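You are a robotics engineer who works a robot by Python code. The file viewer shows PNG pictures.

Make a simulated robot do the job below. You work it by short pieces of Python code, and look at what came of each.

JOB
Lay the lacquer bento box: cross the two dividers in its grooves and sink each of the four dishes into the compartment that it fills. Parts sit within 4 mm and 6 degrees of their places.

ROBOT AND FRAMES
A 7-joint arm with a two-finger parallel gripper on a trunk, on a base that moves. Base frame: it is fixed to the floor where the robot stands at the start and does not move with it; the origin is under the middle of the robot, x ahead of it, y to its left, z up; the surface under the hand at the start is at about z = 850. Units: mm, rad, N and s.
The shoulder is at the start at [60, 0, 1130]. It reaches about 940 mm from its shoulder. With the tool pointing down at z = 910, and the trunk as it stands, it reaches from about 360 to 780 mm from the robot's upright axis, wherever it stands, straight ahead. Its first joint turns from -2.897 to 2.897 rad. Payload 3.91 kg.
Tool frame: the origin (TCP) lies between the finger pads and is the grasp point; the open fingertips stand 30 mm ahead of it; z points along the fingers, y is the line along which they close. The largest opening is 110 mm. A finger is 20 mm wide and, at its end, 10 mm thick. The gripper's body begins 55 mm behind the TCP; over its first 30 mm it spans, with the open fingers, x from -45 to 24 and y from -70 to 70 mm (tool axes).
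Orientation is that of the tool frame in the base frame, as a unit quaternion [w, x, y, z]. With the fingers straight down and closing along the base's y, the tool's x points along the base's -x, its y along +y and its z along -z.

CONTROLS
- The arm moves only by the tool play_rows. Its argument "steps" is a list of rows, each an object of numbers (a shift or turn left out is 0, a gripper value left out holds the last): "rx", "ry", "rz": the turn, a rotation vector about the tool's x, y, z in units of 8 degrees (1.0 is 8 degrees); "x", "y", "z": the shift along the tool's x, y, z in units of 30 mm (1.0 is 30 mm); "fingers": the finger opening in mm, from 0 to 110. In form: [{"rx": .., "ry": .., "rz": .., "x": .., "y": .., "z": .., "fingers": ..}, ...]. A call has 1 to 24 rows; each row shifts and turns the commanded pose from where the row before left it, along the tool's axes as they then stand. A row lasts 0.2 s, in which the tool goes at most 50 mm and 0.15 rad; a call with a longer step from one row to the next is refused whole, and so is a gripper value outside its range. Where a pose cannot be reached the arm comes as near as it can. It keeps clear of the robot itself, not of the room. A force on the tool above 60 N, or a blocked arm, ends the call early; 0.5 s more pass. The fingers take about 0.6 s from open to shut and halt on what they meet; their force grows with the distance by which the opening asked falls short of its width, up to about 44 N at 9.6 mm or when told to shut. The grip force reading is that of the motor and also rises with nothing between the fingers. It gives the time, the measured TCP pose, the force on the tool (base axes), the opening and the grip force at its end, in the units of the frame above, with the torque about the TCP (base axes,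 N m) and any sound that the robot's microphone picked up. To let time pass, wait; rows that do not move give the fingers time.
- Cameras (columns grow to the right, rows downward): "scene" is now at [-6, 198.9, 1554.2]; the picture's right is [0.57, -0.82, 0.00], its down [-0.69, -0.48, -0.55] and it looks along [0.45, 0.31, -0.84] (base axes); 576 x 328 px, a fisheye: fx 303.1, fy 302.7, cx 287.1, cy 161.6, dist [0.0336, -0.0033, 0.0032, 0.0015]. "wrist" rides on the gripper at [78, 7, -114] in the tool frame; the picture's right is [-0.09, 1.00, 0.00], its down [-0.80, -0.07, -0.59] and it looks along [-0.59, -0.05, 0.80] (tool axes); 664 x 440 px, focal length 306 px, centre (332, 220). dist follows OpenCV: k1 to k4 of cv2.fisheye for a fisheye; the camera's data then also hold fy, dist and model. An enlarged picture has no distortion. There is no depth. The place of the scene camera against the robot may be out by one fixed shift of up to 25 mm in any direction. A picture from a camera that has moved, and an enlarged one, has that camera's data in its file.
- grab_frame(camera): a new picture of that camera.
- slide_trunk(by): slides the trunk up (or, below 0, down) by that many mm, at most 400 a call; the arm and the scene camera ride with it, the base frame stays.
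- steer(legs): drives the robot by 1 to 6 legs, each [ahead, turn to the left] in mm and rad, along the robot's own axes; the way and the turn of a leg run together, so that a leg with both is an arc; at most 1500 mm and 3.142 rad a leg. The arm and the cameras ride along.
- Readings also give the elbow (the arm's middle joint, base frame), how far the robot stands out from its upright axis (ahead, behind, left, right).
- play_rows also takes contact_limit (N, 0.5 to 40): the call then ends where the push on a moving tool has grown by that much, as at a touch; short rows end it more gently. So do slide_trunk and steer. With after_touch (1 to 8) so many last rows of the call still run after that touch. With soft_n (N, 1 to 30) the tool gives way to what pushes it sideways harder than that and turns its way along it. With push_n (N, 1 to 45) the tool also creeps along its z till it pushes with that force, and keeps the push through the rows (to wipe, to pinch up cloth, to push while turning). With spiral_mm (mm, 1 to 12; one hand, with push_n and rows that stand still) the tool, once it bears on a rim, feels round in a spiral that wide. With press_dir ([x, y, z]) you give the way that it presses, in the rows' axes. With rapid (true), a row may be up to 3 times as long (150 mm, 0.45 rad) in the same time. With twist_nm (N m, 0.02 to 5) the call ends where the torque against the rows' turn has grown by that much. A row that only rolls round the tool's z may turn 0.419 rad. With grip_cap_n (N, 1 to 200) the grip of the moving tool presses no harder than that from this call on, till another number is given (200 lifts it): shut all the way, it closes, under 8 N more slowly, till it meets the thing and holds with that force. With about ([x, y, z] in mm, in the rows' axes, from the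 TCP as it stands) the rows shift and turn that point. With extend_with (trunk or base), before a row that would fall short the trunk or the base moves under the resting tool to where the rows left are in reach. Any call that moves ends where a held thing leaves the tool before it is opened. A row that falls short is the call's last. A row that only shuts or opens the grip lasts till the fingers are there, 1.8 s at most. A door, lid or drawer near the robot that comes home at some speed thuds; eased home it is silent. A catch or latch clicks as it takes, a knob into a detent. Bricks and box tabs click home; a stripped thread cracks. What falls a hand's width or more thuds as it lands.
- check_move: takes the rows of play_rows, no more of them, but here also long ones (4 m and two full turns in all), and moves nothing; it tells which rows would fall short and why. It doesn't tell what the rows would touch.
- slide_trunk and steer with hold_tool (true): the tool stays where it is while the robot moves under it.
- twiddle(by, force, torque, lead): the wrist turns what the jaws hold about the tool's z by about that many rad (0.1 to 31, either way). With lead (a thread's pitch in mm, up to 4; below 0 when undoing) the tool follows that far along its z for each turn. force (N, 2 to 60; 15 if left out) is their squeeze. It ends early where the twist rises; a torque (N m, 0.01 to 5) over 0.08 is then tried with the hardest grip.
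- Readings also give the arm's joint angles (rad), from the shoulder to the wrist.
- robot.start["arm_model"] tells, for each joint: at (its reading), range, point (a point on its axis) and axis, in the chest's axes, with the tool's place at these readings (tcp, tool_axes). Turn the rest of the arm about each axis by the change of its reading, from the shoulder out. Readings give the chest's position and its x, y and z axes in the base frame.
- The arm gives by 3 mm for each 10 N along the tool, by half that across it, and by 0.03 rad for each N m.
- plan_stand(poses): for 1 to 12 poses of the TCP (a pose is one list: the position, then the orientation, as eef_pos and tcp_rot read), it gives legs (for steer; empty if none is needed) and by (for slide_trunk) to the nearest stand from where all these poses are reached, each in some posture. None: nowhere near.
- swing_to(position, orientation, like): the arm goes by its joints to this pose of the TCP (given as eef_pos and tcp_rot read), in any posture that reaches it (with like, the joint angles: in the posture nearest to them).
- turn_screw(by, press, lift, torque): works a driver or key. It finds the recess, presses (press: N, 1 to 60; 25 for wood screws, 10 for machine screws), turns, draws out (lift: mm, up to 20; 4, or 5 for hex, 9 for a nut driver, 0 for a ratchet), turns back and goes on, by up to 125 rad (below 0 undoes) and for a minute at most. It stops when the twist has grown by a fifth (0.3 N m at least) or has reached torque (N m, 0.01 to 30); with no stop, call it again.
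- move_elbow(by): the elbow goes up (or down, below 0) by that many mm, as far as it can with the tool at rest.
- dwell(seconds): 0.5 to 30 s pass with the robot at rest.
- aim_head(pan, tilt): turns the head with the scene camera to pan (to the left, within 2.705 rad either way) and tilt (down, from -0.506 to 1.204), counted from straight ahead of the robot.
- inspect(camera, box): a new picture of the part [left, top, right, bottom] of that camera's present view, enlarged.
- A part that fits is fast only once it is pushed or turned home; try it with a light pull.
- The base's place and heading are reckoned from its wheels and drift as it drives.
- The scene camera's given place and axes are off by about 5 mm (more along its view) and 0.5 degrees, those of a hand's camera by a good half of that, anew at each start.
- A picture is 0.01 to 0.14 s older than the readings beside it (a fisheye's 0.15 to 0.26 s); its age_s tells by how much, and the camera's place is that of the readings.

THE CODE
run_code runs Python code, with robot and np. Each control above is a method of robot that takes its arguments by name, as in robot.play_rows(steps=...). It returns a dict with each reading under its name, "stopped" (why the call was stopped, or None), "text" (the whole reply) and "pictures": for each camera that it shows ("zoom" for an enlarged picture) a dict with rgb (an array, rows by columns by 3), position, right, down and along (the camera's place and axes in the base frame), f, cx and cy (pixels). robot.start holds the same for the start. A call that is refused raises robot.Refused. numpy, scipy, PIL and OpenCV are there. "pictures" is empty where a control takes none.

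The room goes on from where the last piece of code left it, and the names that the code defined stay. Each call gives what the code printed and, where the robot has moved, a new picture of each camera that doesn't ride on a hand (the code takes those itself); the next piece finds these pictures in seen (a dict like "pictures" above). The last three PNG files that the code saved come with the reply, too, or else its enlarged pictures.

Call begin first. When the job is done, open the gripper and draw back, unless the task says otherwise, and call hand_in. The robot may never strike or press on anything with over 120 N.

Request:
begin()

```text
The code runs in /workdir/runs/start0.
clock: 0.0
eef_pos: [406.6, 60.4, 1187.2]
tcp_rot: [0.001, 0.0, 1.0, 0.0]
force: [0.2, -0.5, 0.0]
torque: [-0.03, -0.01, -0.02]
grip_width: 109.8
finger_force: 0.0
joint angles: [-0.028, -0.044, 0.141, 2.066, 0.007, 1.119, 0.166]
elbow: [78.6, 5.4, 1511.4]
trunk travel left (down, up): [-575.0, 35.0]
robot x, y, heading: [2.2, 0.9, 0.003]
stands out: [454.0, 250.0, 277.0, 258.0]
chest position: [-0.0, -0.4, 1130.5]
chest axes: [[1.0, 0.0, 0.0], [0.0, 1.0, -0.0001], [0.0, 0.0001, 1.0]]
head pan, tilt: [0.606, 0.993]
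at 0 s; pictures: scene
```

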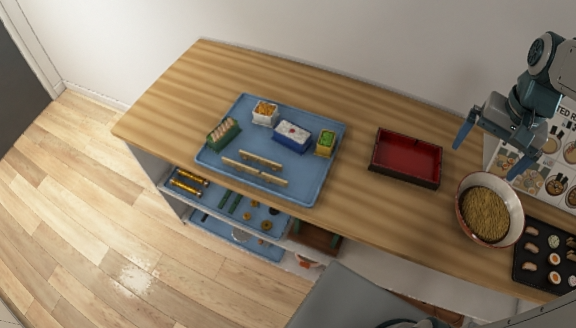

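```python
from PIL import Image
import json
print(robot.start.keys())
print(robot.start['arm_model'])
def save(p,name):
    Image.fromarray(np.asarray(p['rgb']).astype(np.uint8)).save(name)
r=robot.inspect(camera='scene',box=[180,80,360,215]); z=r['pictures']['zoom']; save(z,'a.png'); print({k:v for k,v in z.items() if k!='rgb'}, z['rgb'].shape)
r=robot.inspect(camera='scene',box=[355,115,460,200]); z=r['pictures']['zoom']; save(z,'b.png')
r=robot.grab_frame(camera='wrist'); w=r['pictures']['wrist']; save(w,'c.png'); print({k:v for k,v in w.items() if k!='rgb'})
print(r['text'])
print({k:v for k,v in robot.start['pictures']['scene'].items() if k!='rgb'})
```

```text
dict_keys(['stopped', 'text', 'clock', 'eef_pos', 'tcp_rot', 'force', 'torque', 'grip_width', 'finger_force', 'joint angles', 'elbow', 'trunk travel left (down, up)', 'robot x, y, heading', 'stands out', 'chest position', 'chest axes', 'head pan, tilt', 'pictures', 'arm_model'])
{'at': [-0.02793, -0.04416, 0.14137, 2.06647, 0.00698, 1.11893, 0.16633], 'range': [[-2.86234, 2.86234], [-1.46608, 2.05949], [-2.56563, 2.56563], [0.03491, 2.56563], [-2.86234, 2.86234], [-2.00713, 2.00713], [-3.00197, 3.00197]], 'point': [[60.0, -0.1, -159.9], [60.0, -0.1, 0.1], [54.9, -0.3, 114.0], [80.4, 5.8, 381.3], [196.0, 25.4, 366.5], [407.2, 60.8, 262.5], [407.2, 60.8, 192.5]], 'axis': [[0.0, 0.0001, -1.0], [-0.0279, 0.9996, 0.0001], [-0.0442, -0.0013, 0.999], [-0.1684, 0.9857, -0.0061], [0.8873, 0.1488, -0.4366], [-0.1654, 0.9862, 0.0001], [0.0001, 0.0001, -1.0]], 'slides': [False, False, False, False, False, False, False], 'tcp': [407.2, 60.8, 57.5], 'tool_axes': [[-1.0, 0.0002, -0.0001], [0.0002, 1.0, 0.0001], [0.0001, 0.0001, -1.0]]}
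{'position': array([  -6. ,  198.9, 1554.2]), 'right': array([ 5.687e-01, -8.225e-01,  1.000e-04]), 'down': array([-0.6892, -0.4766, -0.5458]), 'along': array([ 0.449 ,  0.3103, -0.8379]), 'f': 920.2, 'cx': 345.6, 'cy': 334.7, 'age_s': 0.21} (576, 576, 3)
{'position': array([ 327.7,   67.4, 1300.4]), 'right': array([8.90e-02, 9.96e-01, 6.00e-04]), 'down': array([ 0.8015, -0.072 ,  0.5937]), 'along': array([ 0.5914, -0.0524, -0.8047]), 'f': 306.2, 'cx': 332.0, 'cy': 220.0, 'age_s': 0.099}
taken
{'position': array([  -6. ,  198.9, 1554.2]), 'right': array([ 5.687e-01, -8.225e-01,  1.000e-04]), 'down': array([-0.6892, -0.4766, -0.5458]), 'along': array([ 0.449 ,  0.3103, -0.8379]), 'f': 303.1, 'cx': 287.1, 'cy': 161.6, 'fy': 302.7, 'dist': array([ 0.0336, -0.0033,  0.0032,  0.0015]), 'model': 'fisheye', 'age_s': 0.21}
at 0 s; pictures: a.png, b.png, c.png
```

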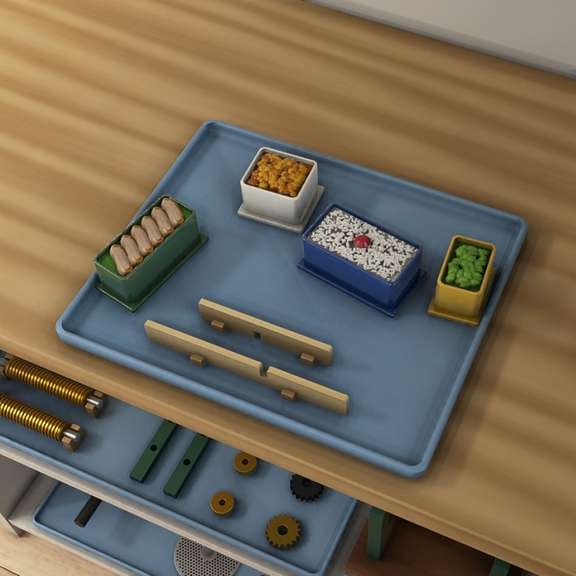

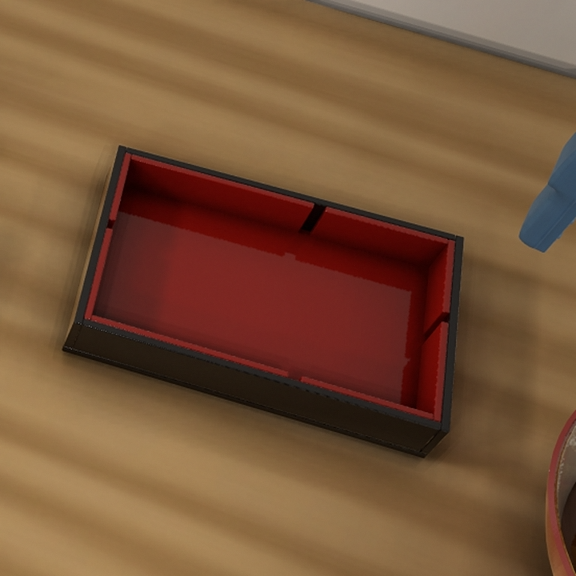

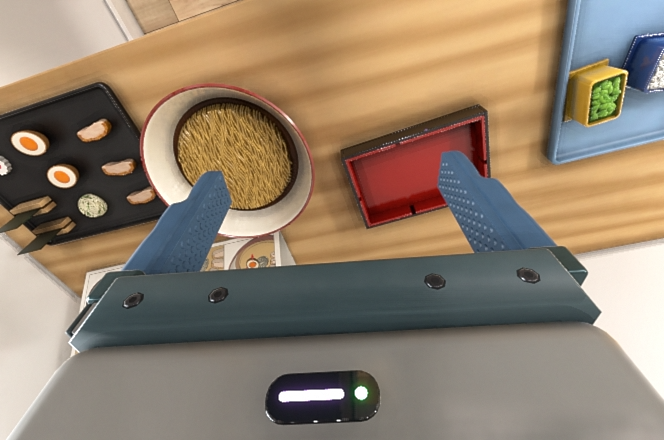

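```python
import cv2
from scipy.spatial.transform import Rotation as Rot
def ray(p,u,v):
    if p.get('model')=='fisheye':
        K=np.array([[p['f'],0,p['cx']],[0,p['fy'],p['cy']],[0,0,1]])
        x,y=cv2.fisheye.undistortPoints(np.array([[[u,v]]],float),K,np.array(p['dist'],float))[0,0]
    else:
        x=(u-p['cx'])/p['f']; y=(v-p['cy'])/p['f']
    d=np.array(p['along'])+x*np.array(p['right'])+y*np.array(p['down'])
    return np.array(p['position'],float), d/np.linalg.norm(d)
def bp(p,u,v,z):
    o,d=ray(p,u,v); return o+d*(z-o[2])/d[2]
def proj(p,X):
    X=np.asarray(X,float)-np.array(p['position'])
    a=X@np.array(p['along']); return np.stack([p['cx']+p['f']*(X@np.array(p['right']))/a, p['cy']+p['f']*(X@np.array(p['down']))/a],-1)
def zoom(cam,box,name=None):
    z=robot.inspect(camera=cam,box=list(box))['pictures']['zoom']
    if name: save(z,name)
    return z
np.set_printoptions(precision=1,suppress=True)
zA=zoom('scene',[180,80,360,215])
zB=zoom('scene',[355,115,460,200])
for n,(u,v,h) in dict(g=(145,235,890),w=(282,172,890),b=(362,242,890),y=(467,264,890),ld1=(147,322,890),ld2=(348,397,890),sd1=(200,300,890),sd2=(332,347,890),t1=(58,330,860),t2=(418,475,860),t3=(527,220,860),t4=(210,122,860)).items():
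    print(n,bp(zA,u,v,h))
for (u,v) in [(120,146),(463,238),(449,431),(76,322)]: print(bp(zB,u,v,895))
for (u,v) in [(63,349),(424,457)]: print(bp(zB,u,v,850))
zoom('scene',[215,140,295,195],'a.png');zoom('scene',[195,90,290,160],'b.png');zoom('scene',[265,110,345,170],'c.png')
```

```text
g [334.9 660.5 890. ]
w [470.2 603.3 890. ]
b [442.4 490.4 890. ]
y [475.5 397.8 890. ]
ld1 [262.6 594.3 890. ]
ld2 [300.6 408.4 890. ]
sd1 [306.9 571.4 890. ]
sd2 [333.  447.3 890. ]
t1 [222.4 672.5 860. ]
t2 [286.9 329.2 860. ]
t3 [577.4 386.1 860. ]
t4 [505.6 727.2 860. ]
[596.4 291.1 895. ]
[646.2  97.7 895. ]
[515.9  63.6 895. ]
[465.7 257.  895. ]
[476.4 258.9 850. ]
[527.2  60.5 850. ]
at 0 s; pictures: a.png, b.png, c.png
```

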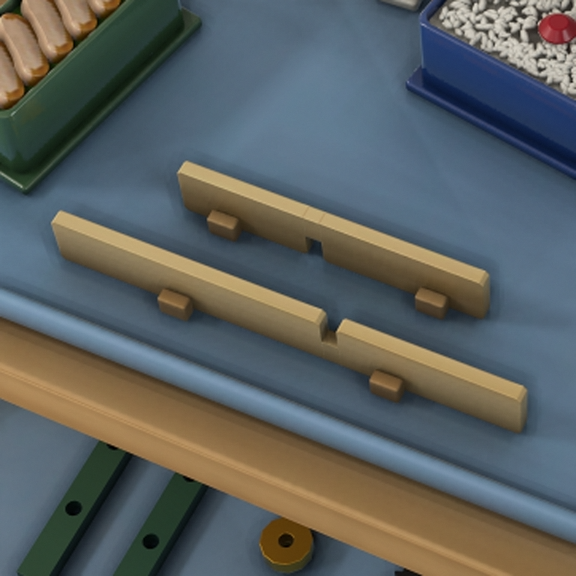

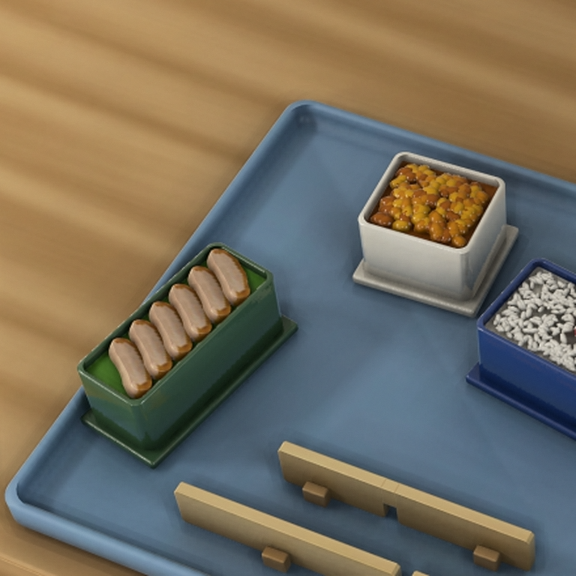

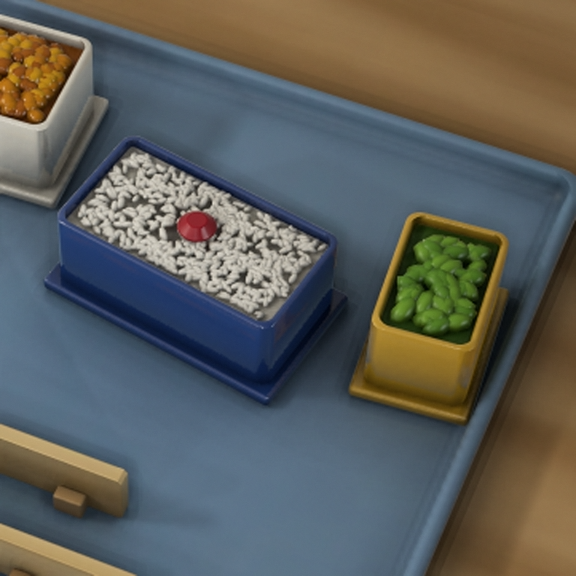

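```python
import time, pickle
R0=np.diag([-1.,1,-1])
def Rz(d): return Rot.from_euler('z',d,degrees=True).as_matrix()
def RT(psi,tilt=0):
    # tilt>0 turns about tool y so the camera looks more straight down
    return Rz(psi)@R0@Rot.from_euler('y',tilt,degrees=True).as_matrix()
def q2R(q): return Rot.from_quat([q[1],q[2],q[3],q[0]]).as_matrix()
def R2q(R):
    q=Rot.from_matrix(R).as_quat(); return [float(q[3]),float(q[0]),float(q[1]),float(q[2])]
S={'last':robot.start}
def pose():
    r=S['last']; return np.array(r['eef_pos'],float), q2R(r['tcp_rot'])
def rows_between(p0,Ra,p1,Rb,step=40,rstep=0.13,n=None):
    rv=Rot.from_matrix(Ra.T@Rb).as_rotvec()
    if n is None: n=int(max(1,np.ceil(np.linalg.norm(p1-p0)/step),np.ceil(np.linalg.norm(rv)/rstep)))
    rows=[]; Rc=Ra.copy(); dR=Rot.from_rotvec(rv/n).as_matrix()
    for i in range(n):
        t=Rc.T@((p1-p0)/n)/30; r=rv/n/np.radians(8)
        rows.append(dict(x=float(t[0]),y=float(t[1]),z=float(t[2]),rx=float(r[0]),ry=float(r[1]),rz=float(r[2])))
        Rc=Rc@dR
    return rows
def yawof(R):
    y=R[:,1]; return np.degrees(np.arctan2(-y[0],y[1]))
def rep(r=None):
    r=r or S['last']; R=q2R(r['tcp_rot'])
    print('pos',r['eef_pos'],'yaw %.2f'%yawof(R),'zaxis(mrad)',R[:2,2]*1000,'F',r['force'],'T',r['torque'],'w',r['grip_width'],'gf',r['finger_force'],'stop',r['stopped'])
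def play(rows,**k):
    r=robot.play_rows(steps=rows,**k); S['last']=r; return r
def chk(p1,R1):
    p0,Ra=pose(); r=robot.check_move(steps=rows_between(p0,Ra,np.array(p1,float),R1,n=10)); print(r['text'])
for p,psi in [((335,660,890),150),((335,660,890),-30),((470,603,890),20),((280,500,880),101.5),((560,175,880),104.5),((560,175,880),14.5)]:
    print(p,psi); chk(p,RT(psi))
print(robot.plan_stand(poses=[list(p)+R2q(RT(psi)) for p,psi in [((335,660,890),-30),((470,603,890),20),((470,603,1000),20),((280,500,880),101.5),((560,175,880),104.5),((560,175,880),14.5)]])['text'])
```

```text
(335, 660, 890) 150
every row is in reach
(335, 660, 890) -30
every row is in reach
(470, 603, 890) 20
every row is in reach
(280, 500, 880) 101.5
every row is in reach
(560, 175, 880) 104.5
every row is in reach
(560, 175, 880) 14.5
every row is in reach
legs: [[0.0, -1.571], [-150.0, 0.0], [0.0, 1.571]]
by: 0.0
at 0 s; pictures: scene
```

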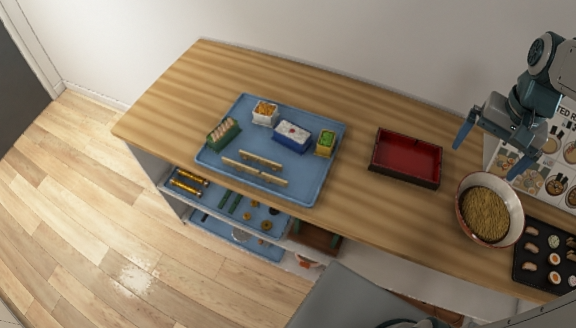

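```python
def move(p1,R1=None,step=40,rstep=0.13,fingers=None,quiet=False,check=True,**k):
    p0,Ra=pose(); p1=np.array(p1,float)
    if R1 is None: R1=Ra
    rows=rows_between(p0,Ra,p1,R1,step,rstep)
    if fingers is not None:
        for q in rows: q['fingers']=fingers
    for i in range(0,len(rows),24):
        if check:
            t=robot.check_move(steps=rows[i:i+24])['text']
            if 'every row is in reach' not in t: print('CHECK',t); raise RuntimeError('reach')
        r=play(rows[i:i+24],**k)
        if r['stopped']: print('STOPPED',r['stopped']); break
    if not quiet: rep()
    return r
V={}
def snap(name,fn=None):
    r=robot.grab_frame(camera='wrist'); w=r['pictures']['wrist']
    w=dict(w); w['tp'],w['tR']=pose(); V[name]=w
    if fn: save(w,fn)
    return w
def wz(name,box,fn=None):
    z=dict(zoom('wrist',box,fn)); z['tp'],z['tR']=pose(); V[name]=z; return z
def wzat(name,X,half,fn=None):
    w=snap('_'); u,v=proj(w,X)
    u=np.clip(u,half,664-half); v=np.clip(v,half,440-half)
    return wz(name,[int(u-half),int(v-half),int(u+half),int(v+half)],fn)
move([570,180,1020],RT(14.5,15))
print(S['last']['text'])
w=snap('box1','a.png'); print({k:v for k,v in w.items() if k!='rgb'})
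```

```text
pos [569.7, 182.5, 1021.3] yaw 14.42 zaxis(mrad) [-253.   -69.9] F [-0.4, -0.2, -0.4] T [-0.01, -0.02, 0.03] w 109.8 gf 0.0 stop None
clock: 1.9
eef_pos: [569.7, 182.5, 1021.3]
tcp_rot: [-0.131, -0.124, 0.983, -0.019]
force: [-0.4, -0.2, -0.4]
torque: [-0.01, -0.02, 0.03]
grip_width: 109.8
finger_force: 0.0
joint angles: [-0.206, 0.752, 0.204, 1.422, -0.117, 1.248, 0.175]
elbow: [337.2, 65.7, 1382.6]
joints allow a turn about the tool's z of: [3.665, -3.84]
trunk travel left (down, up): [-575.0, 35.0]
robot x, y, heading: [2.2, 0.9, 0.003]
stands out: [682.0, 250.0, 277.0, 258.0]
chest position: [-0.4, -0.5, 1130.6]
chest axes: [[1.0, 0.0001, 0.0004], [-0.0001, 1.0, 0.0001], [-0.0004, -0.0001, 1.0]]
head pan, tilt: [0.606, 0.993]
{'position': array([ 523.2,  178. , 1152.2]), 'right': array([-0.2,  1. , -0. ]), 'down': array([0.9, 0.2, 0.4]), 'along': array([ 0.4,  0. , -0.9]), 'f': 306.2, 'cx': 332.0, 'cy': 220.0, 'age_s': 0.094, 'tp': array([ 569.7,  182.5, 1021.3]), 'tR': array([[-0.9, -0.2, -0.3],
       [-0.2,  1. , -0.1],
       [ 0.3, -0. , -1. ]])}
at 2 s; pictures: scene, a.png
```

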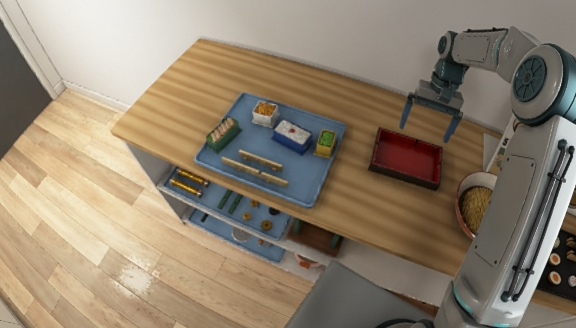

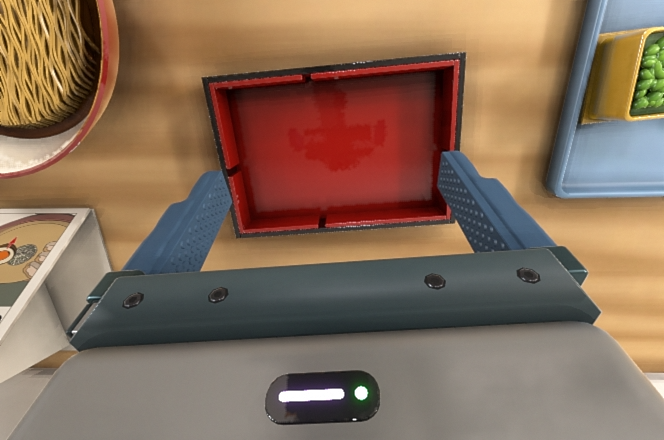

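```python
np.set_printoptions(precision=2,suppress=True)
wz('B1',[190,0,480,290],'a.png')
move([590,185,1020],RT(14.5,15))
wz('B2',[190,0,480,290],'b.png')
zoom('scene',[440,60,576,260],'c.png')
```

```text
pos [590.4, 183.6, 1020.2] yaw 14.54 zaxis(mrad) [-250.36  -58.04] F [0.2, -1.0, 0.0] T [0.05, -0.02, 0.0] w 109.8 gf 0.0 stop None
at 3 s; pictures: scene, a.png, b.png, c.png
```

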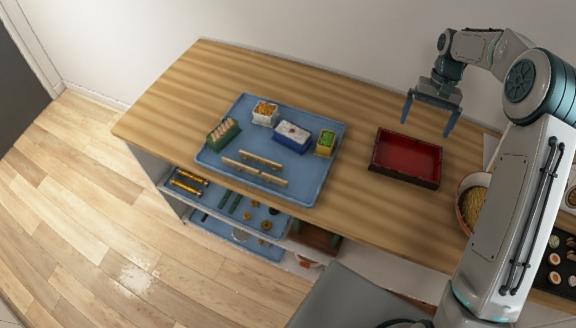

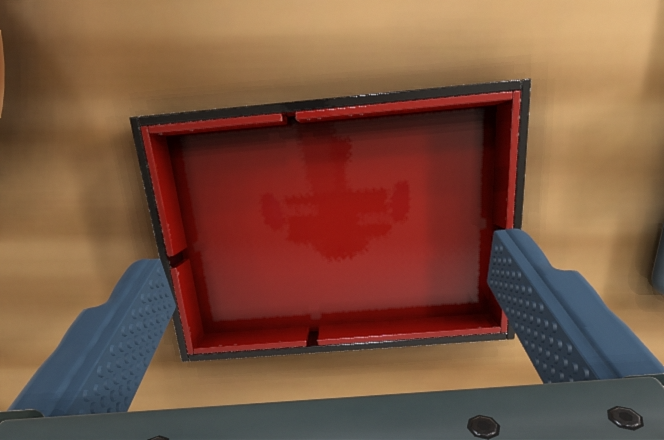

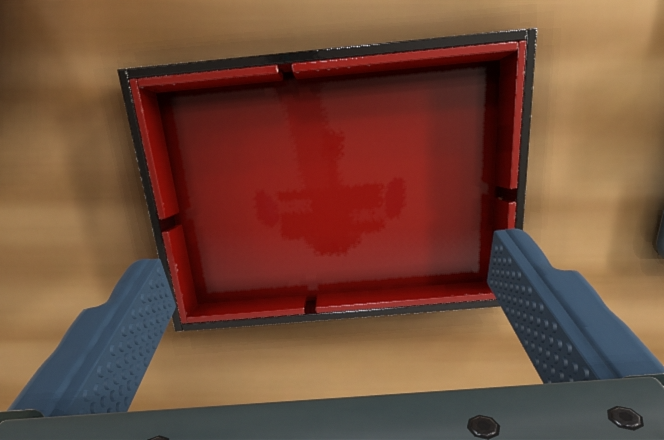

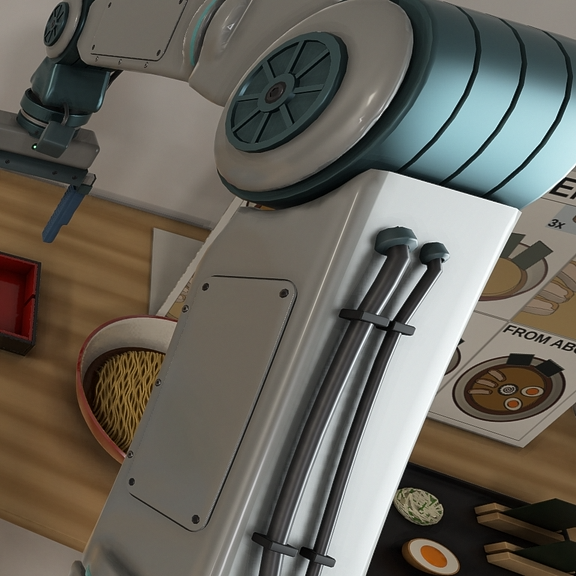

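```python
w=V['box1']
print('menu corner',bp(w,93,209,852),'base edge',bp(w,108,268,850),'front edge',bp(w,0,210,850))
for z in (900,950,1000,1050): print(z,bp(w,0,335,z))
print('bowl rim',bp(w,118,40,920),bp(w,118,40,940))
s0=robot.start['pictures']['scene']
print(bp(s0,484,168,850),bp(s0,484,133,850))
print('wall',bp(w,20,372,850),bp(w,640,372,850))
```

```text
menu corner [672.   -62.68 852.  ] base edge [744.57 -55.36 850.  ] front edge [ 692.23 -165.61  850.  ]
900 [ 814.72 -141.87  900.  ]
950 [756.92 -78.45 950.  ]
1000 [ 699.13  -15.04 1000.  ]
1050 [ 641.33   48.38 1050.  ]
bowl rim [510.35  23.07 920.  ] [511.46  36.42 940.  ]
[702.77 -61.73 850.  ] [853.12 -30.35 850.  ]
wall [ 934.45 -192.29  850.  ] [774.8  607.41 850.  ]
at 3 s; pictures: none, as the robot has not moved
```

```python
C=np.array([560,178,885.])
def camlook(X,psi,tilt,dist,uv=(340,120)):
    R=RT(psi,tilt)
    Rc=np.array([[-0.089,0.996,0.0],[-0.8015,-0.072,-0.5937],[-0.5914,-0.0524,0.8047]])
    d=Rc[2]+Rc[0]*(uv[0]-332)/306.2+Rc[1]*(uv[1]-220)/306.2; d/=np.linalg.norm(d)
    cam=np.array(X)-R@d*dist
    return cam-R@np.array([78,7,-114.]),R
p,R=camlook(C,104.5,10,300); print(p)
move(p,R); wz('B3',[200,0,480,250],'a.png')
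p,R=camlook(C,60,0,300); print(p)
move(p,R); wz('B4',[190,0,490,250],'b.png')
p,R=camlook(C,-75.5,10,300); print(p)
move(p,R); wz('B5',[200,0,480,250],'c.png')
```

```text
[ 562.67  192.38 1055.98]
pos [563.1, 193.0, 1053.9] yaw 104.51 zaxis(mrad) [  43.18 -171.91] F [0.1, -0.6, 0.4] T [0.0, 0.02, -0.01] w 109.8 gf 0.0 stop None
[ 557.04  160.5  1055.68]
pos [557.5, 159.1, 1056.1] yaw 59.75 zaxis(mrad) [0.74 2.73] F [0.0, 0.5, 0.6] T [0.0, 0.0, 0.01] w 109.8 gf 0.0 stop None
[ 557.33  163.62 1055.98]
pos [557.1, 162.7, 1056.0] yaw -75.55 zaxis(mrad) [-45.9  171.71] F [0.3, -0.3, -0.4] T [0.01, 0.01, 0.01] w 109.8 gf 0.1 stop None
at 12 s; pictures: scene, a.png, b.png, c.png
```

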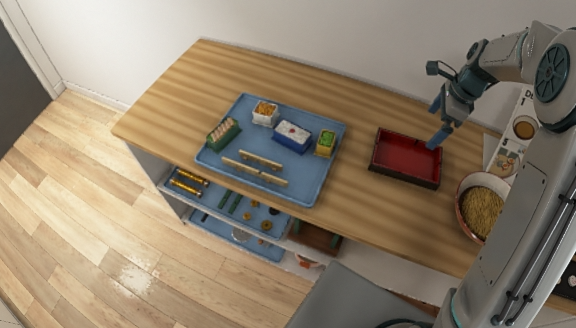

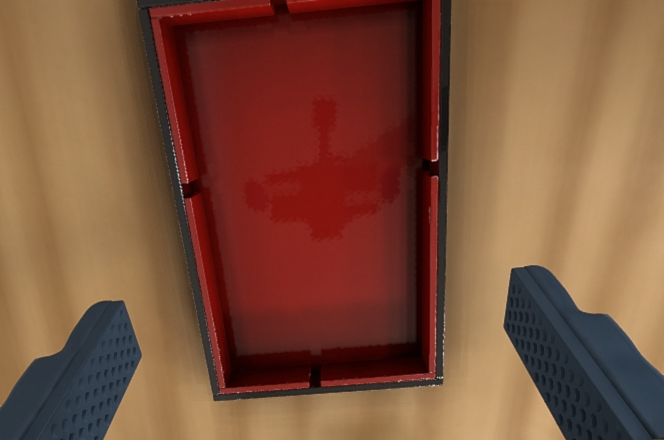

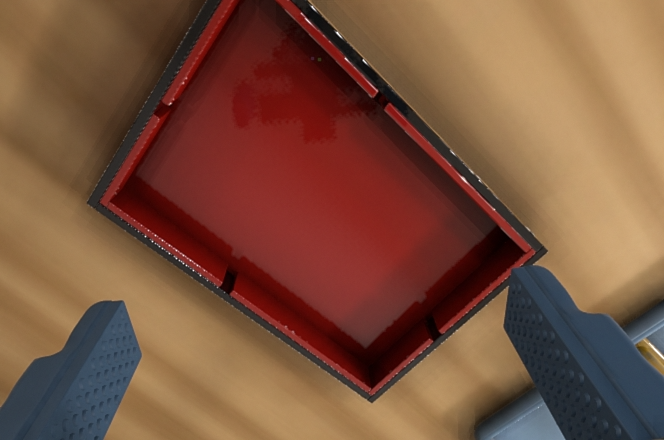

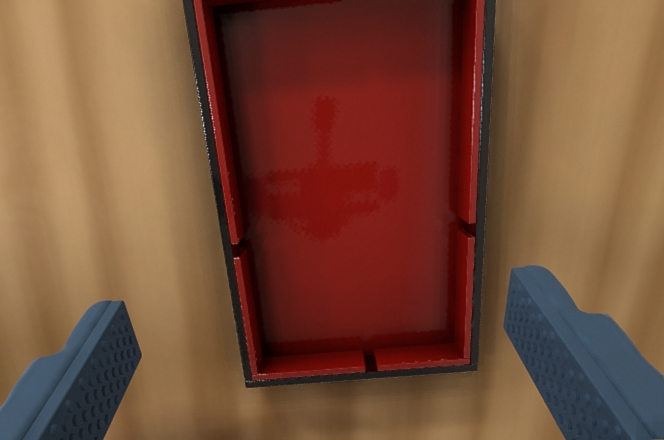

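```python
from scipy.optimize import least_squares
from scipy.ndimage import map_coordinates, gaussian_filter
CAL=np.zeros(6)
def cc(p,cal=None):
    cal=CAL if cal is None else cal
    A=np.stack([p['right'],p['down'],p['along']],1).astype(float)
    U,_,Vt=np.linalg.svd(A); A=U@Vt
    A2=A@Rot.from_rotvec(np.radians(cal[3:])).as_matrix()
    return dict(position=np.array(p['position'])+A@cal[:3],right=A2[:,0],down=A2[:,1],along=A2[:,2],f=p['f'],cx=p['cx'],cy=p['cy'])
def loc(c,yaw,a,b,z):
    t=np.radians(yaw); a=np.asarray(a,float); b=np.asarray(b,float)
    return np.stack(np.broadcast_arrays(c[0]+a*np.cos(t)-b*np.sin(t),c[1]+a*np.sin(t)+b*np.cos(t),np.asarray(z,float)),-1)
sg=dict(NR=(-1,-1),NL=(-1,1),FL=(1,1),FR=(1,-1))
obs=[('B1','NR',130,117),('B1','NL',531,79),('B1','FL',513,338),('B1','FR',182,361),('B2','NR',118,69),('B2','NL',537,28),('B2','FR',175,331),('B3','FL',214,401),('B3','NL',443,384),('B4','FR',87,203),('B4','FL',372,402),('B4','NL',548,251),('B5','NR',246,387),('B5','FR',478,370)]
def res(x,prior=1):
    r=[]
    for v,c,u_,v_ in obs:
        X=loc(x[:2],x[2],sg[c][0]*x[3]/2,sg[c][1]*x[4]/2,x[5]); r+=list(proj(cc(V[v],x[6:]),X)-[u_,v_])
    return np.r_[r,prior*x[6:9]/2.5,prior*x[9:]/0.25]
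for pr in (1000,1):
    s=least_squares(res,np.r_[560,178,14.5,135,200,895,np.zeros(6)],args=(pr,)); print(s.x,np.sqrt(np.mean(s.fun**2)));print(s.fun)
print(np.sqrt(np.diag(np.linalg.inv(s.jac.T@s.jac))))
xb=s.x.copy()
print([(k,V[k]['f'],V[k]['cx'],V[k]['cy']) for k in V])
```

```text
[568.77 182.74  14.19 144.24 210.36 879.63   0.     0.     0.    -0.
   0.     0.  ] 1.529099379069233
[ 0.76  1.31 -2.29  2.27 -1.53  2.56  0.27  0.4   1.45  0.23  0.72  1.1
  0.83  0.46 -0.11  0.19  2.02  1.75  1.98 -2.64  1.57  0.2   4.21 -2.26
  0.33  1.25  0.91  2.65  0.05  0.04  0.01 -0.02  0.03  0.01]
[569.14 183.37  14.09 142.21 208.69 885.68  -0.92   2.03  -2.47  -0.11
   0.22   0.34] 0.8711769403527442
[-0.62  1.08 -2.17  1.08 -1.03  0.44 -0.22 -0.17 -0.13 -0.6   0.97 -0.6
  0.25 -0.43 -1.31  0.31 -0.45  0.95  0.83 -0.82  1.13  0.62  1.75 -0.78
  0.7  -0.58  0.3  -0.13 -0.37  0.81 -0.99 -0.44  0.89  1.35]
[0.25 0.27 0.25 1.28 1.8  1.71 1.05 1.09 1.99 0.18 0.19 0.23]
[('box1', 306.2, 332.0, 220.0), ('B1', 464.6, 327.4, 333.8), ('B2', 464.6, 327.4, 333.8), ('B3', 538.9, 317.9, 387.2), ('B4', 538.9, 317.9, 387.2), ('B5', 538.9, 317.9, 387.2)]
at 12 s; pictures: none, as the robot has not moved
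```

```python
CAL=xb[6:].copy()
D=np.array([305,510,875.])
p,R=camlook(D,11.5,5,270,uv=(340,110)); print(p)
move(p+[0,0,20],R,quiet=True); move(p,R); wz('D1',[180,0,500,212],'a.png')
p,R=camlook(D,101.5,10,300,uv=(340,140)); print(p)
move(p,R); wz('D2',[150,0,530,252],'b.png')
p,R=camlook(D,165,0,280,uv=(340,110)); print(p)
move(p,R); wz('D3',[170,0,510,226],'c.png')
```

```text
[ 319.03  505.84 1019.01]
pos [320.0, 506.6, 1020.2] yaw 11.38 zaxis(mrad) [-86.5  -18.66] F [-0.4, 0.2, 0.4] T [-0.01, 0.0, -0.02] w 109.8 gf 0.0 stop None
[ 310.59  506.61 1042.82]
pos [311.6, 507.3, 1044.1] yaw 101.78 zaxis(mrad) [  29.48 -175.39] F [-0.4, 0.0, 1.2] T [-0.02, -0.01, 0.03] w 109.8 gf 0.1 stop None
[ 309.24  515.97 1029.16]
pos [308.5, 517.2, 1029.6] yaw 164.49 zaxis(mrad) [6.48 3.15] F [-0.2, -0.4, 0.1] T [0.0, -0.02, 0.01] w 109.8 gf 0.2 stop None
at 20 s; pictures: scene, a.png, b.png, c.png
```

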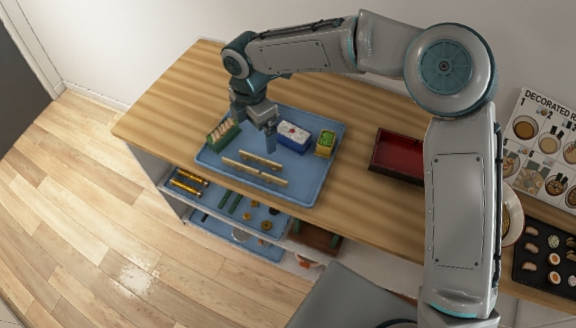

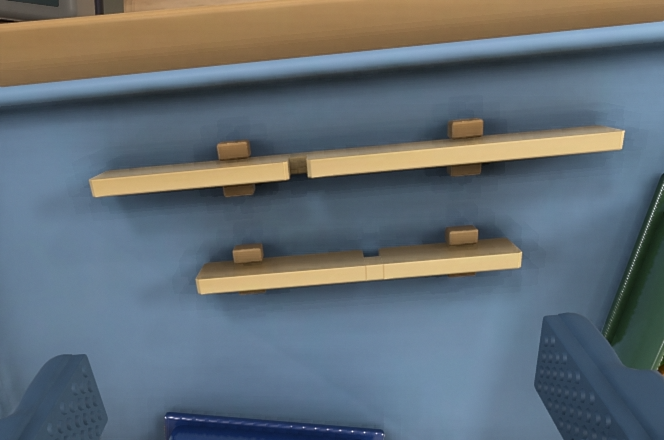

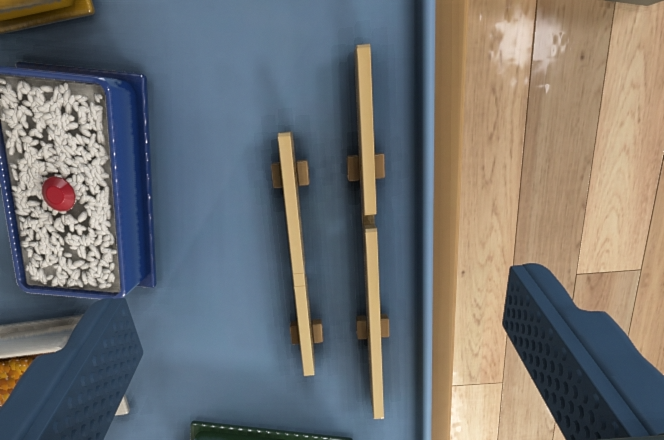

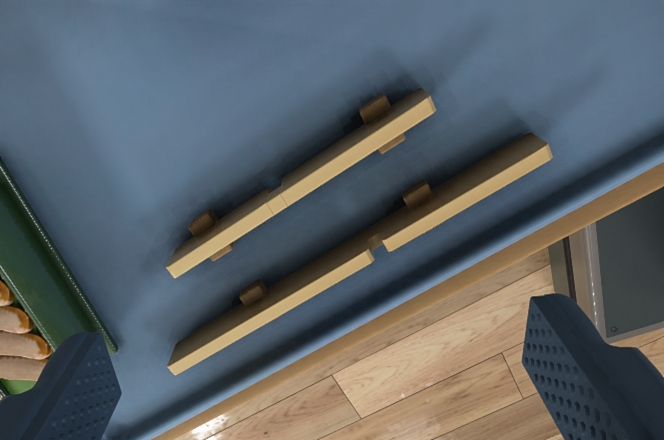

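```python
def fitrect(obs,x0):
    def res(x):
        r=[]
        for v,c,u_,v_ in obs:
            X=loc(x[:2],x[2],sg[c][0]*x[3]/2,sg[c][1]*x[4]/2,x[5]); r+=list(proj(cc(V[v]),X)-[u_,v_])
        return np.array(r)
    s=least_squares(res,x0); print(s.x,'rms',np.sqrt(np.mean(s.fun**2))); print(s.fun); return s.x
oL=[('D1','NR',90,180),('D1','FR',93,197),('D1','NL',624,131),('D1','FL',622,150),('D2','FR',357,45),('D2','NR',371,44),('D2','FL',374,419),('D2','NL',384,419),('D3','FR',547,144),('D3','NR',553,158),('D3','FL',168,365),('D3','NL',174,376)]
oS=[('D1','NR',197,279),('D1','FR',199,294),('D1','NL',522,252),('D1','FL',521,267),('D2','FR',278,133),('D2','NR',290,132),('D2','FL',304,376),('D2','NL',314,375),('D3','FR',430,97),('D3','NR',436,111),('D3','FL',167,267),('D3','NL',174,278)]
xL=fitrect(oL,[290,510,11.5,6,195,880]); xS=fitrect(oS,[330,510,11.5,6,130,880])
def inv(x,P):
    t=np.radians(x[2]); d=np.asarray(P)[...,:2]-x[:2]; return np.stack([d@[np.cos(t),np.sin(t)],d@[-np.sin(t),np.cos(t)]],-1)
print('long notch',[inv(xL,bp(cc(V['D1']),u,v,xL[5])) for u,v in [(288,161),(289,180),(308,160),(310,178)]])
print('short notch',[inv(xS,bp(cc(V['D1']),u,v,xS[5])) for u,v in [(366,266),(367,280),(383,264),(384,279)]])
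for v,pts in dict(B2=[(277,66),(293,64),(160,222),(163,232),(517,187),(516,202),(304,312),(316,312)],B3=[(272,6),(289,5),(182,184),(184,198),(439,161),(438,176),(310,387),(320,386)]).items():
    print(v,[inv(xb,bp(cc(V[v]),a,b,xb[5])) for a,b in pts])
wzat('D3a',loc(xL[:2],xL[2],0,-20,875),45,'a.png');wzat('D3b',loc(xL[:2],xL[2],15,75,875),55,'b.png')
```

```text
[282.16 515.64  10.97   6.17 196.65 886.44] rms 1.3990860453758431
[ 1.7   0.95  3.04  1.3  -0.32  0.1  -1.12 -0.14  2.9  -1.28  2.53 -1.53
 -0.46 -0.02 -0.43 -0.66  1.   -0.9   0.02 -0.72 -1.79  2.36  0.15  0.35]
[321.57 523.17  10.96   5.82 130.15 886.94] rms 1.022244941852632
[ 0.75  1.12  1.32  0.17 -0.47  0.58 -0.68  0.3   2.12 -1.02  2.12 -1.05
  0.09 -1.04 -0.08 -0.71 -0.58 -1.12 -0.12 -0.54 -1.53  1.51 -0.17  1.04]
long notch [array([ -3.61, -23.83]), array([  2.91, -24.16]), array([ -3.31, -16.41]), array([  2.89, -16.23])]
short notch [array([-2.83,  3.36]), array([2.84, 3.51]), array([-3.05, 10.18]), array([ 3.01, 10.4 ])]
B2 [array([-65.43, -24.28]), array([-65.63, -16.18]), array([  5.54, -99.54]), array([ 11.18, -99.04]), array([ 2.96, 99.22]), array([10.9 , 99.21]), array([ 65.4 , -23.97]), array([ 65.98, -16.73])]
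B3 [array([  9.86, -94.52]), array([  2.13, -94.25]), array([ 65.4 , -22.84]), array([ 65.7 , -15.96]), array([-66.73, -23.  ]), array([-66.35, -15.9 ]), array([ 9.83, 99.27]), array([ 3.66, 99.08])]
at 20 s; pictures: a.png, b.png
```

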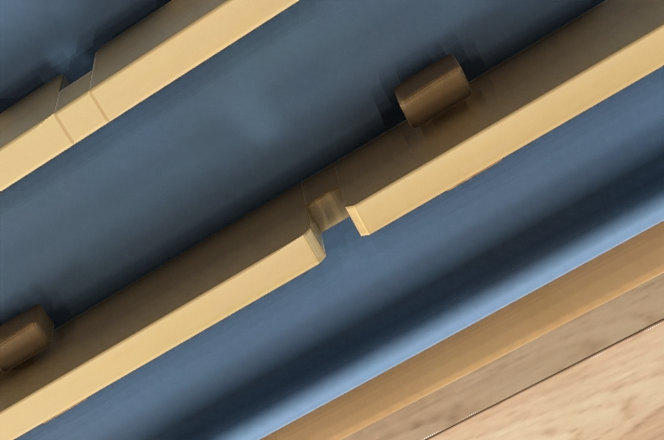

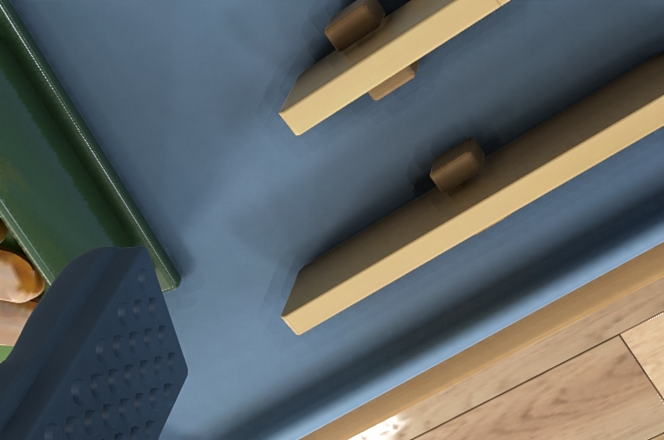

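```python
G=np.array([430,560,880.])
p,R=camlook(G,101.5,10,330,uv=(340,130)); print(p)
move(p,R); snap('E1'); wz('E1z',[130,0,560,285],'a.png')
p,R=camlook(G,30,5,320,uv=(340,120)); print(p)
move(p,R); snap('E2','b.png'); 
p,R=camlook([420,540,880],-40,5,320,uv=(340,120)); print(p)
move(p,R); snap('E3','c.png'); 
```

```text
[ 435.4   560.29 1079.08]
pos [436.4, 561.5, 1077.7] yaw 101.48 zaxis(mrad) [  33.06 -173.71] F [-0.1, 0.8, -0.1] T [-0.05, 0.02, -0.02] w 109.8 gf 0.1 stop None
[ 427.58  551.53 1070.94]
pos [426.9, 549.2, 1072.1] yaw 30.05 zaxis(mrad) [-74.83 -44.91] F [-1.0, 0.4, -0.2] T [0.0, 0.01, -0.01] w 109.8 gf 0.1 stop None
[ 411.21  539.37 1070.94]
pos [410.8, 540.0, 1070.6] yaw -40.03 zaxis(mrad) [-66.01  58.06] F [-0.6, 0.0, 0.7] T [-0.02, 0.0, -0.02] w 109.8 gf 0.0 stop None
at 28 s; pictures: scene, a.png, b.png, c.png
```

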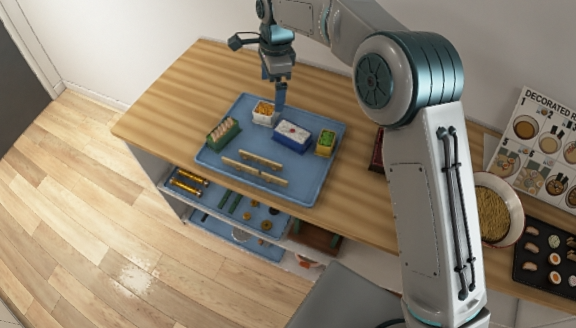

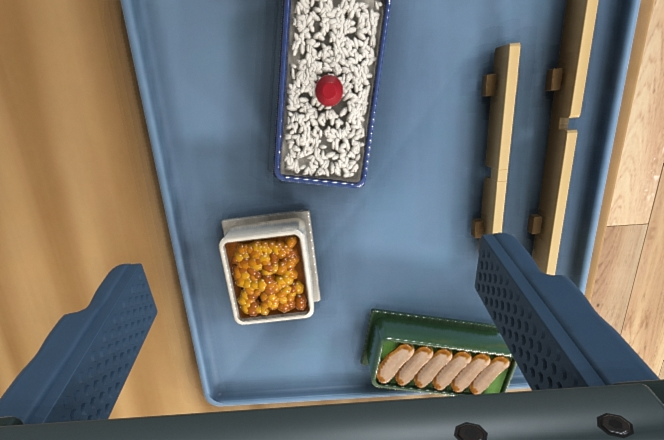

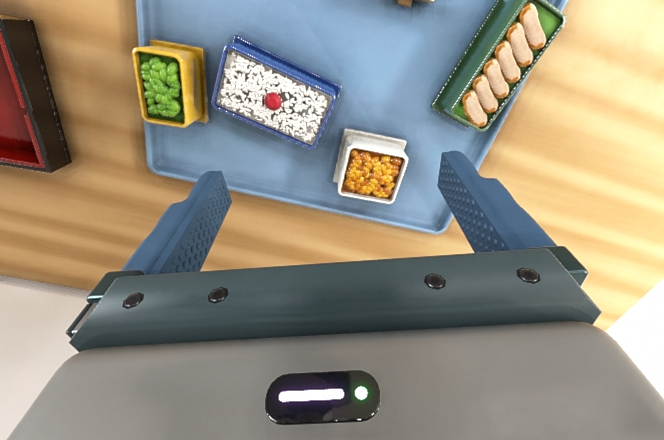

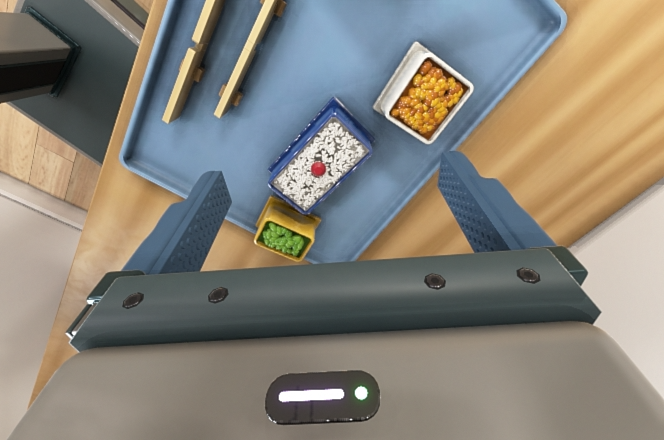

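```python
BY=xb[2]
def B(a,b,z): return loc(xb[:2],xb[2],a,b,z)
move(B(7,-40,1060),RT(BY+90),quiet=True)
move(B(7,-45,950),RT(BY+90))
snap('F1','a.png')
wzat('F1a',B(7,-97,882),45,'b.png')
wzat('F1b',B(-64,-20,882),45,'c.png')
wzat('F1c',B(64,-20,882),45)
```

```text
pos [587.6, 140.2, 946.9] yaw 104.13 zaxis(mrad) [-2.81 -0.35] F [0.2, -0.6, 0.9] T [-0.02, 0.01, 0.01] w 109.8 gf 0.1 stop None
at 33 s; pictures: scene, a.png, b.png, c.png
```

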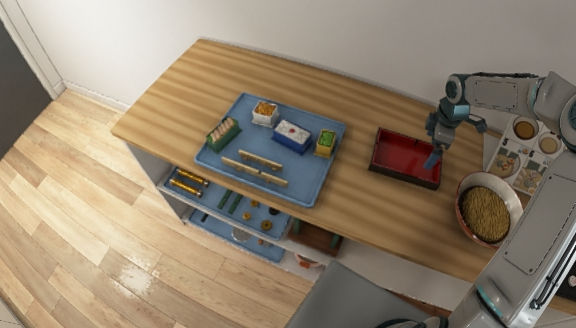

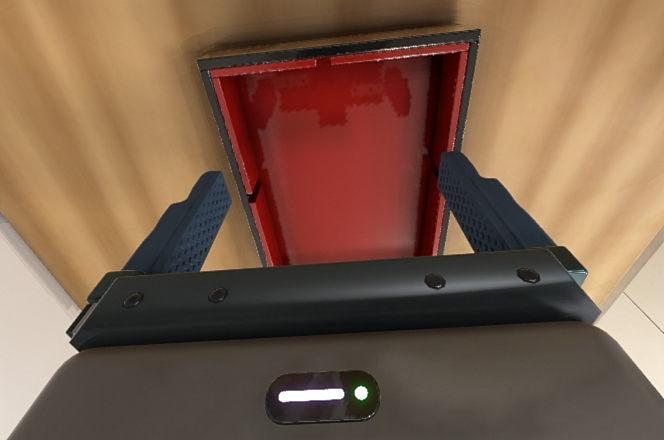

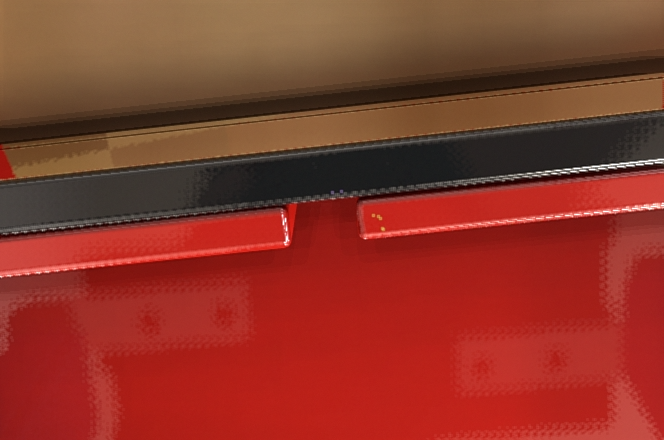

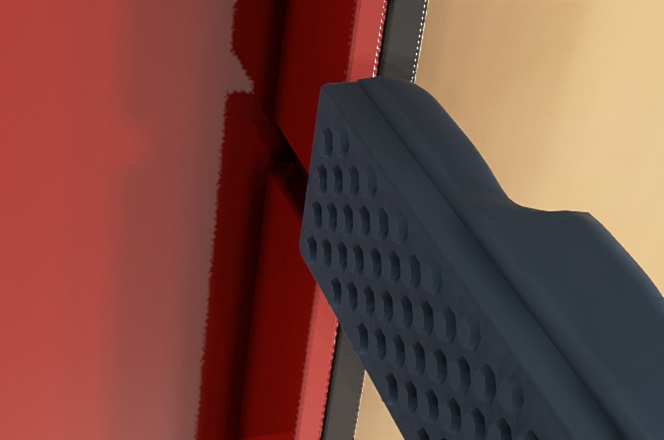

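```python
from PIL import ImageDraw
def rect(p,x,a0,b0,z,ha=12,hb=12,s=12,cal=None,grid=True,lab=''):
    # orthographic patch: columns = -b (so +b left), rows = -a (far is up)
    aa=a0+ha-(np.arange(int(2*ha*s))+0.5)/s; bb=b0+hb-(np.arange(int(2*hb*s))+0.5)/s
    A,Bq=np.meshgrid(aa,bb,indexing='ij')
    uv=proj(cc(p,cal),loc(x[:2],x[2],A,Bq,z)).astype(np.float32)
    im=cv2.remap(np.asarray(p['rgb']).astype(np.uint8),uv[...,0]-PO,uv[...,1]-PO,cv2.INTER_LINEAR)
    I=Image.fromarray(im); d=ImageDraw.Draw(I)
    if grid:
        d.line([(hb*s,0),(hb*s,2*ha*s)],fill=(0,255,255)); d.line([(0,ha*s),(2*hb*s,ha*s)],fill=(0,255,255))
        for k in range(-int(max(ha,hb)),int(max(ha,hb))+1):
            L=6 if k%5==0 else 2
            d.line([(hb*s+k*s,ha*s-L),(hb*s+k*s,ha*s+L)],fill=(0,255,255)); d.line([(hb*s-L,ha*s+k*s),(hb*s+L,ha*s+k*s)],fill=(0,255,255))
    d.text((3,3),lab,fill=(255,255,0))
    return I
PO=0.0
def sheet(ims,nc,fn):
    w=max(i.size[0] for i in ims)+4; h=max(i.size[1] for i in ims)+4
    I=Image.new('RGB',(w*nc,h*int(np.ceil(len(ims)/nc))),(255,255,255))
    for k,i in enumerate(ims): I.paste(i,((k%nc)*w,(k//nc)*h))
    I.save(fn)
GR=dict(R=(6.7,-97),L=(6.7,97),N=(-64,-20),F=(64,-20))
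gv=[]
def visible(w,X):
    u,v=proj(cc(w),X); return 60<u<600 and 12<v<235
def survey(tag):
    w=snap(tag)
    for g,(a,b) in GR.items():
        X=B(a,b,885)
        if visible(w,X):
            wzat(tag+g,X,55); gv.append((tag+g,g))
    print(tag,[g for t,g in gv if t[:-1]==tag])
gv.append(('F1a','R'))
move(B(7,145,955),RT(BY+90)); survey('F2')
move(B(7,20,975),RT(BY+90)); survey('F3')
move(B(-10,-20,960),RT(BY)); survey('F4')
move(B(75,-20,960),RT(BY)); survey('F5')
move(B(7,45,955),RT(BY-90)); survey('F6')
move(B(7,-50,975),RT(BY-90)); survey('F7')
sheet([rect(V[t],xb,*GR[g],885,lab=t) for t,g in sorted(gv,key=lambda q:q[1])],4,'a.png')
```

```text
pos [541.3, 325.9, 951.9] yaw 104.13 zaxis(mrad) [-1.23 -1.58] F [0.4, 0.3, 0.4] T [-0.01, 0.0, -0.01] w 109.8 gf 0.1 stop None
F2 ['L']
pos [570.6, 204.5, 975.6] yaw 104.13 zaxis(mrad) [ 0. -0.] F [0.7, -0.3, 0.9] T [-0.03, 0.02, 0.01] w 109.8 gf 0.1 stop None
F3 ['L', 'N', 'F']
pos [564.5, 161.0, 959.9] yaw 13.78 zaxis(mrad) [1.99 0.24] F [1.0, -0.2, 0.2] T [0.03, -0.04, -0.02] w 109.8 gf 0.1 stop None
F4 ['R', 'L', 'N', 'F']
pos [647.9, 180.3, 961.7] yaw 14.36 zaxis(mrad) [-4.47  3.47] F [0.3, -0.2, -0.6] T [0.03, -0.01, -0.04] w 109.8 gf 0.0 stop None
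F5 ['R', 'F']
pos [564.2, 230.7, 954.0] yaw -76.28 zaxis(mrad) [ 5.95 -2.13] F [0.8, -0.7, -0.4] T [-0.01, -0.01, 0.02] w 109.8 gf 0.1 stop None
F6 ['L', 'N', 'F']
pos [589.4, 137.1, 974.9] yaw -75.46 zaxis(mrad) [-2.09 -5.97] F [-0.1, 0.6, 0.6] T [-0.03, -0.04, 0.01] w 109.8 gf 0.0 stop None
F7 ['R', 'N', 'F']
at 44 s; pictures: scene, a.png
```

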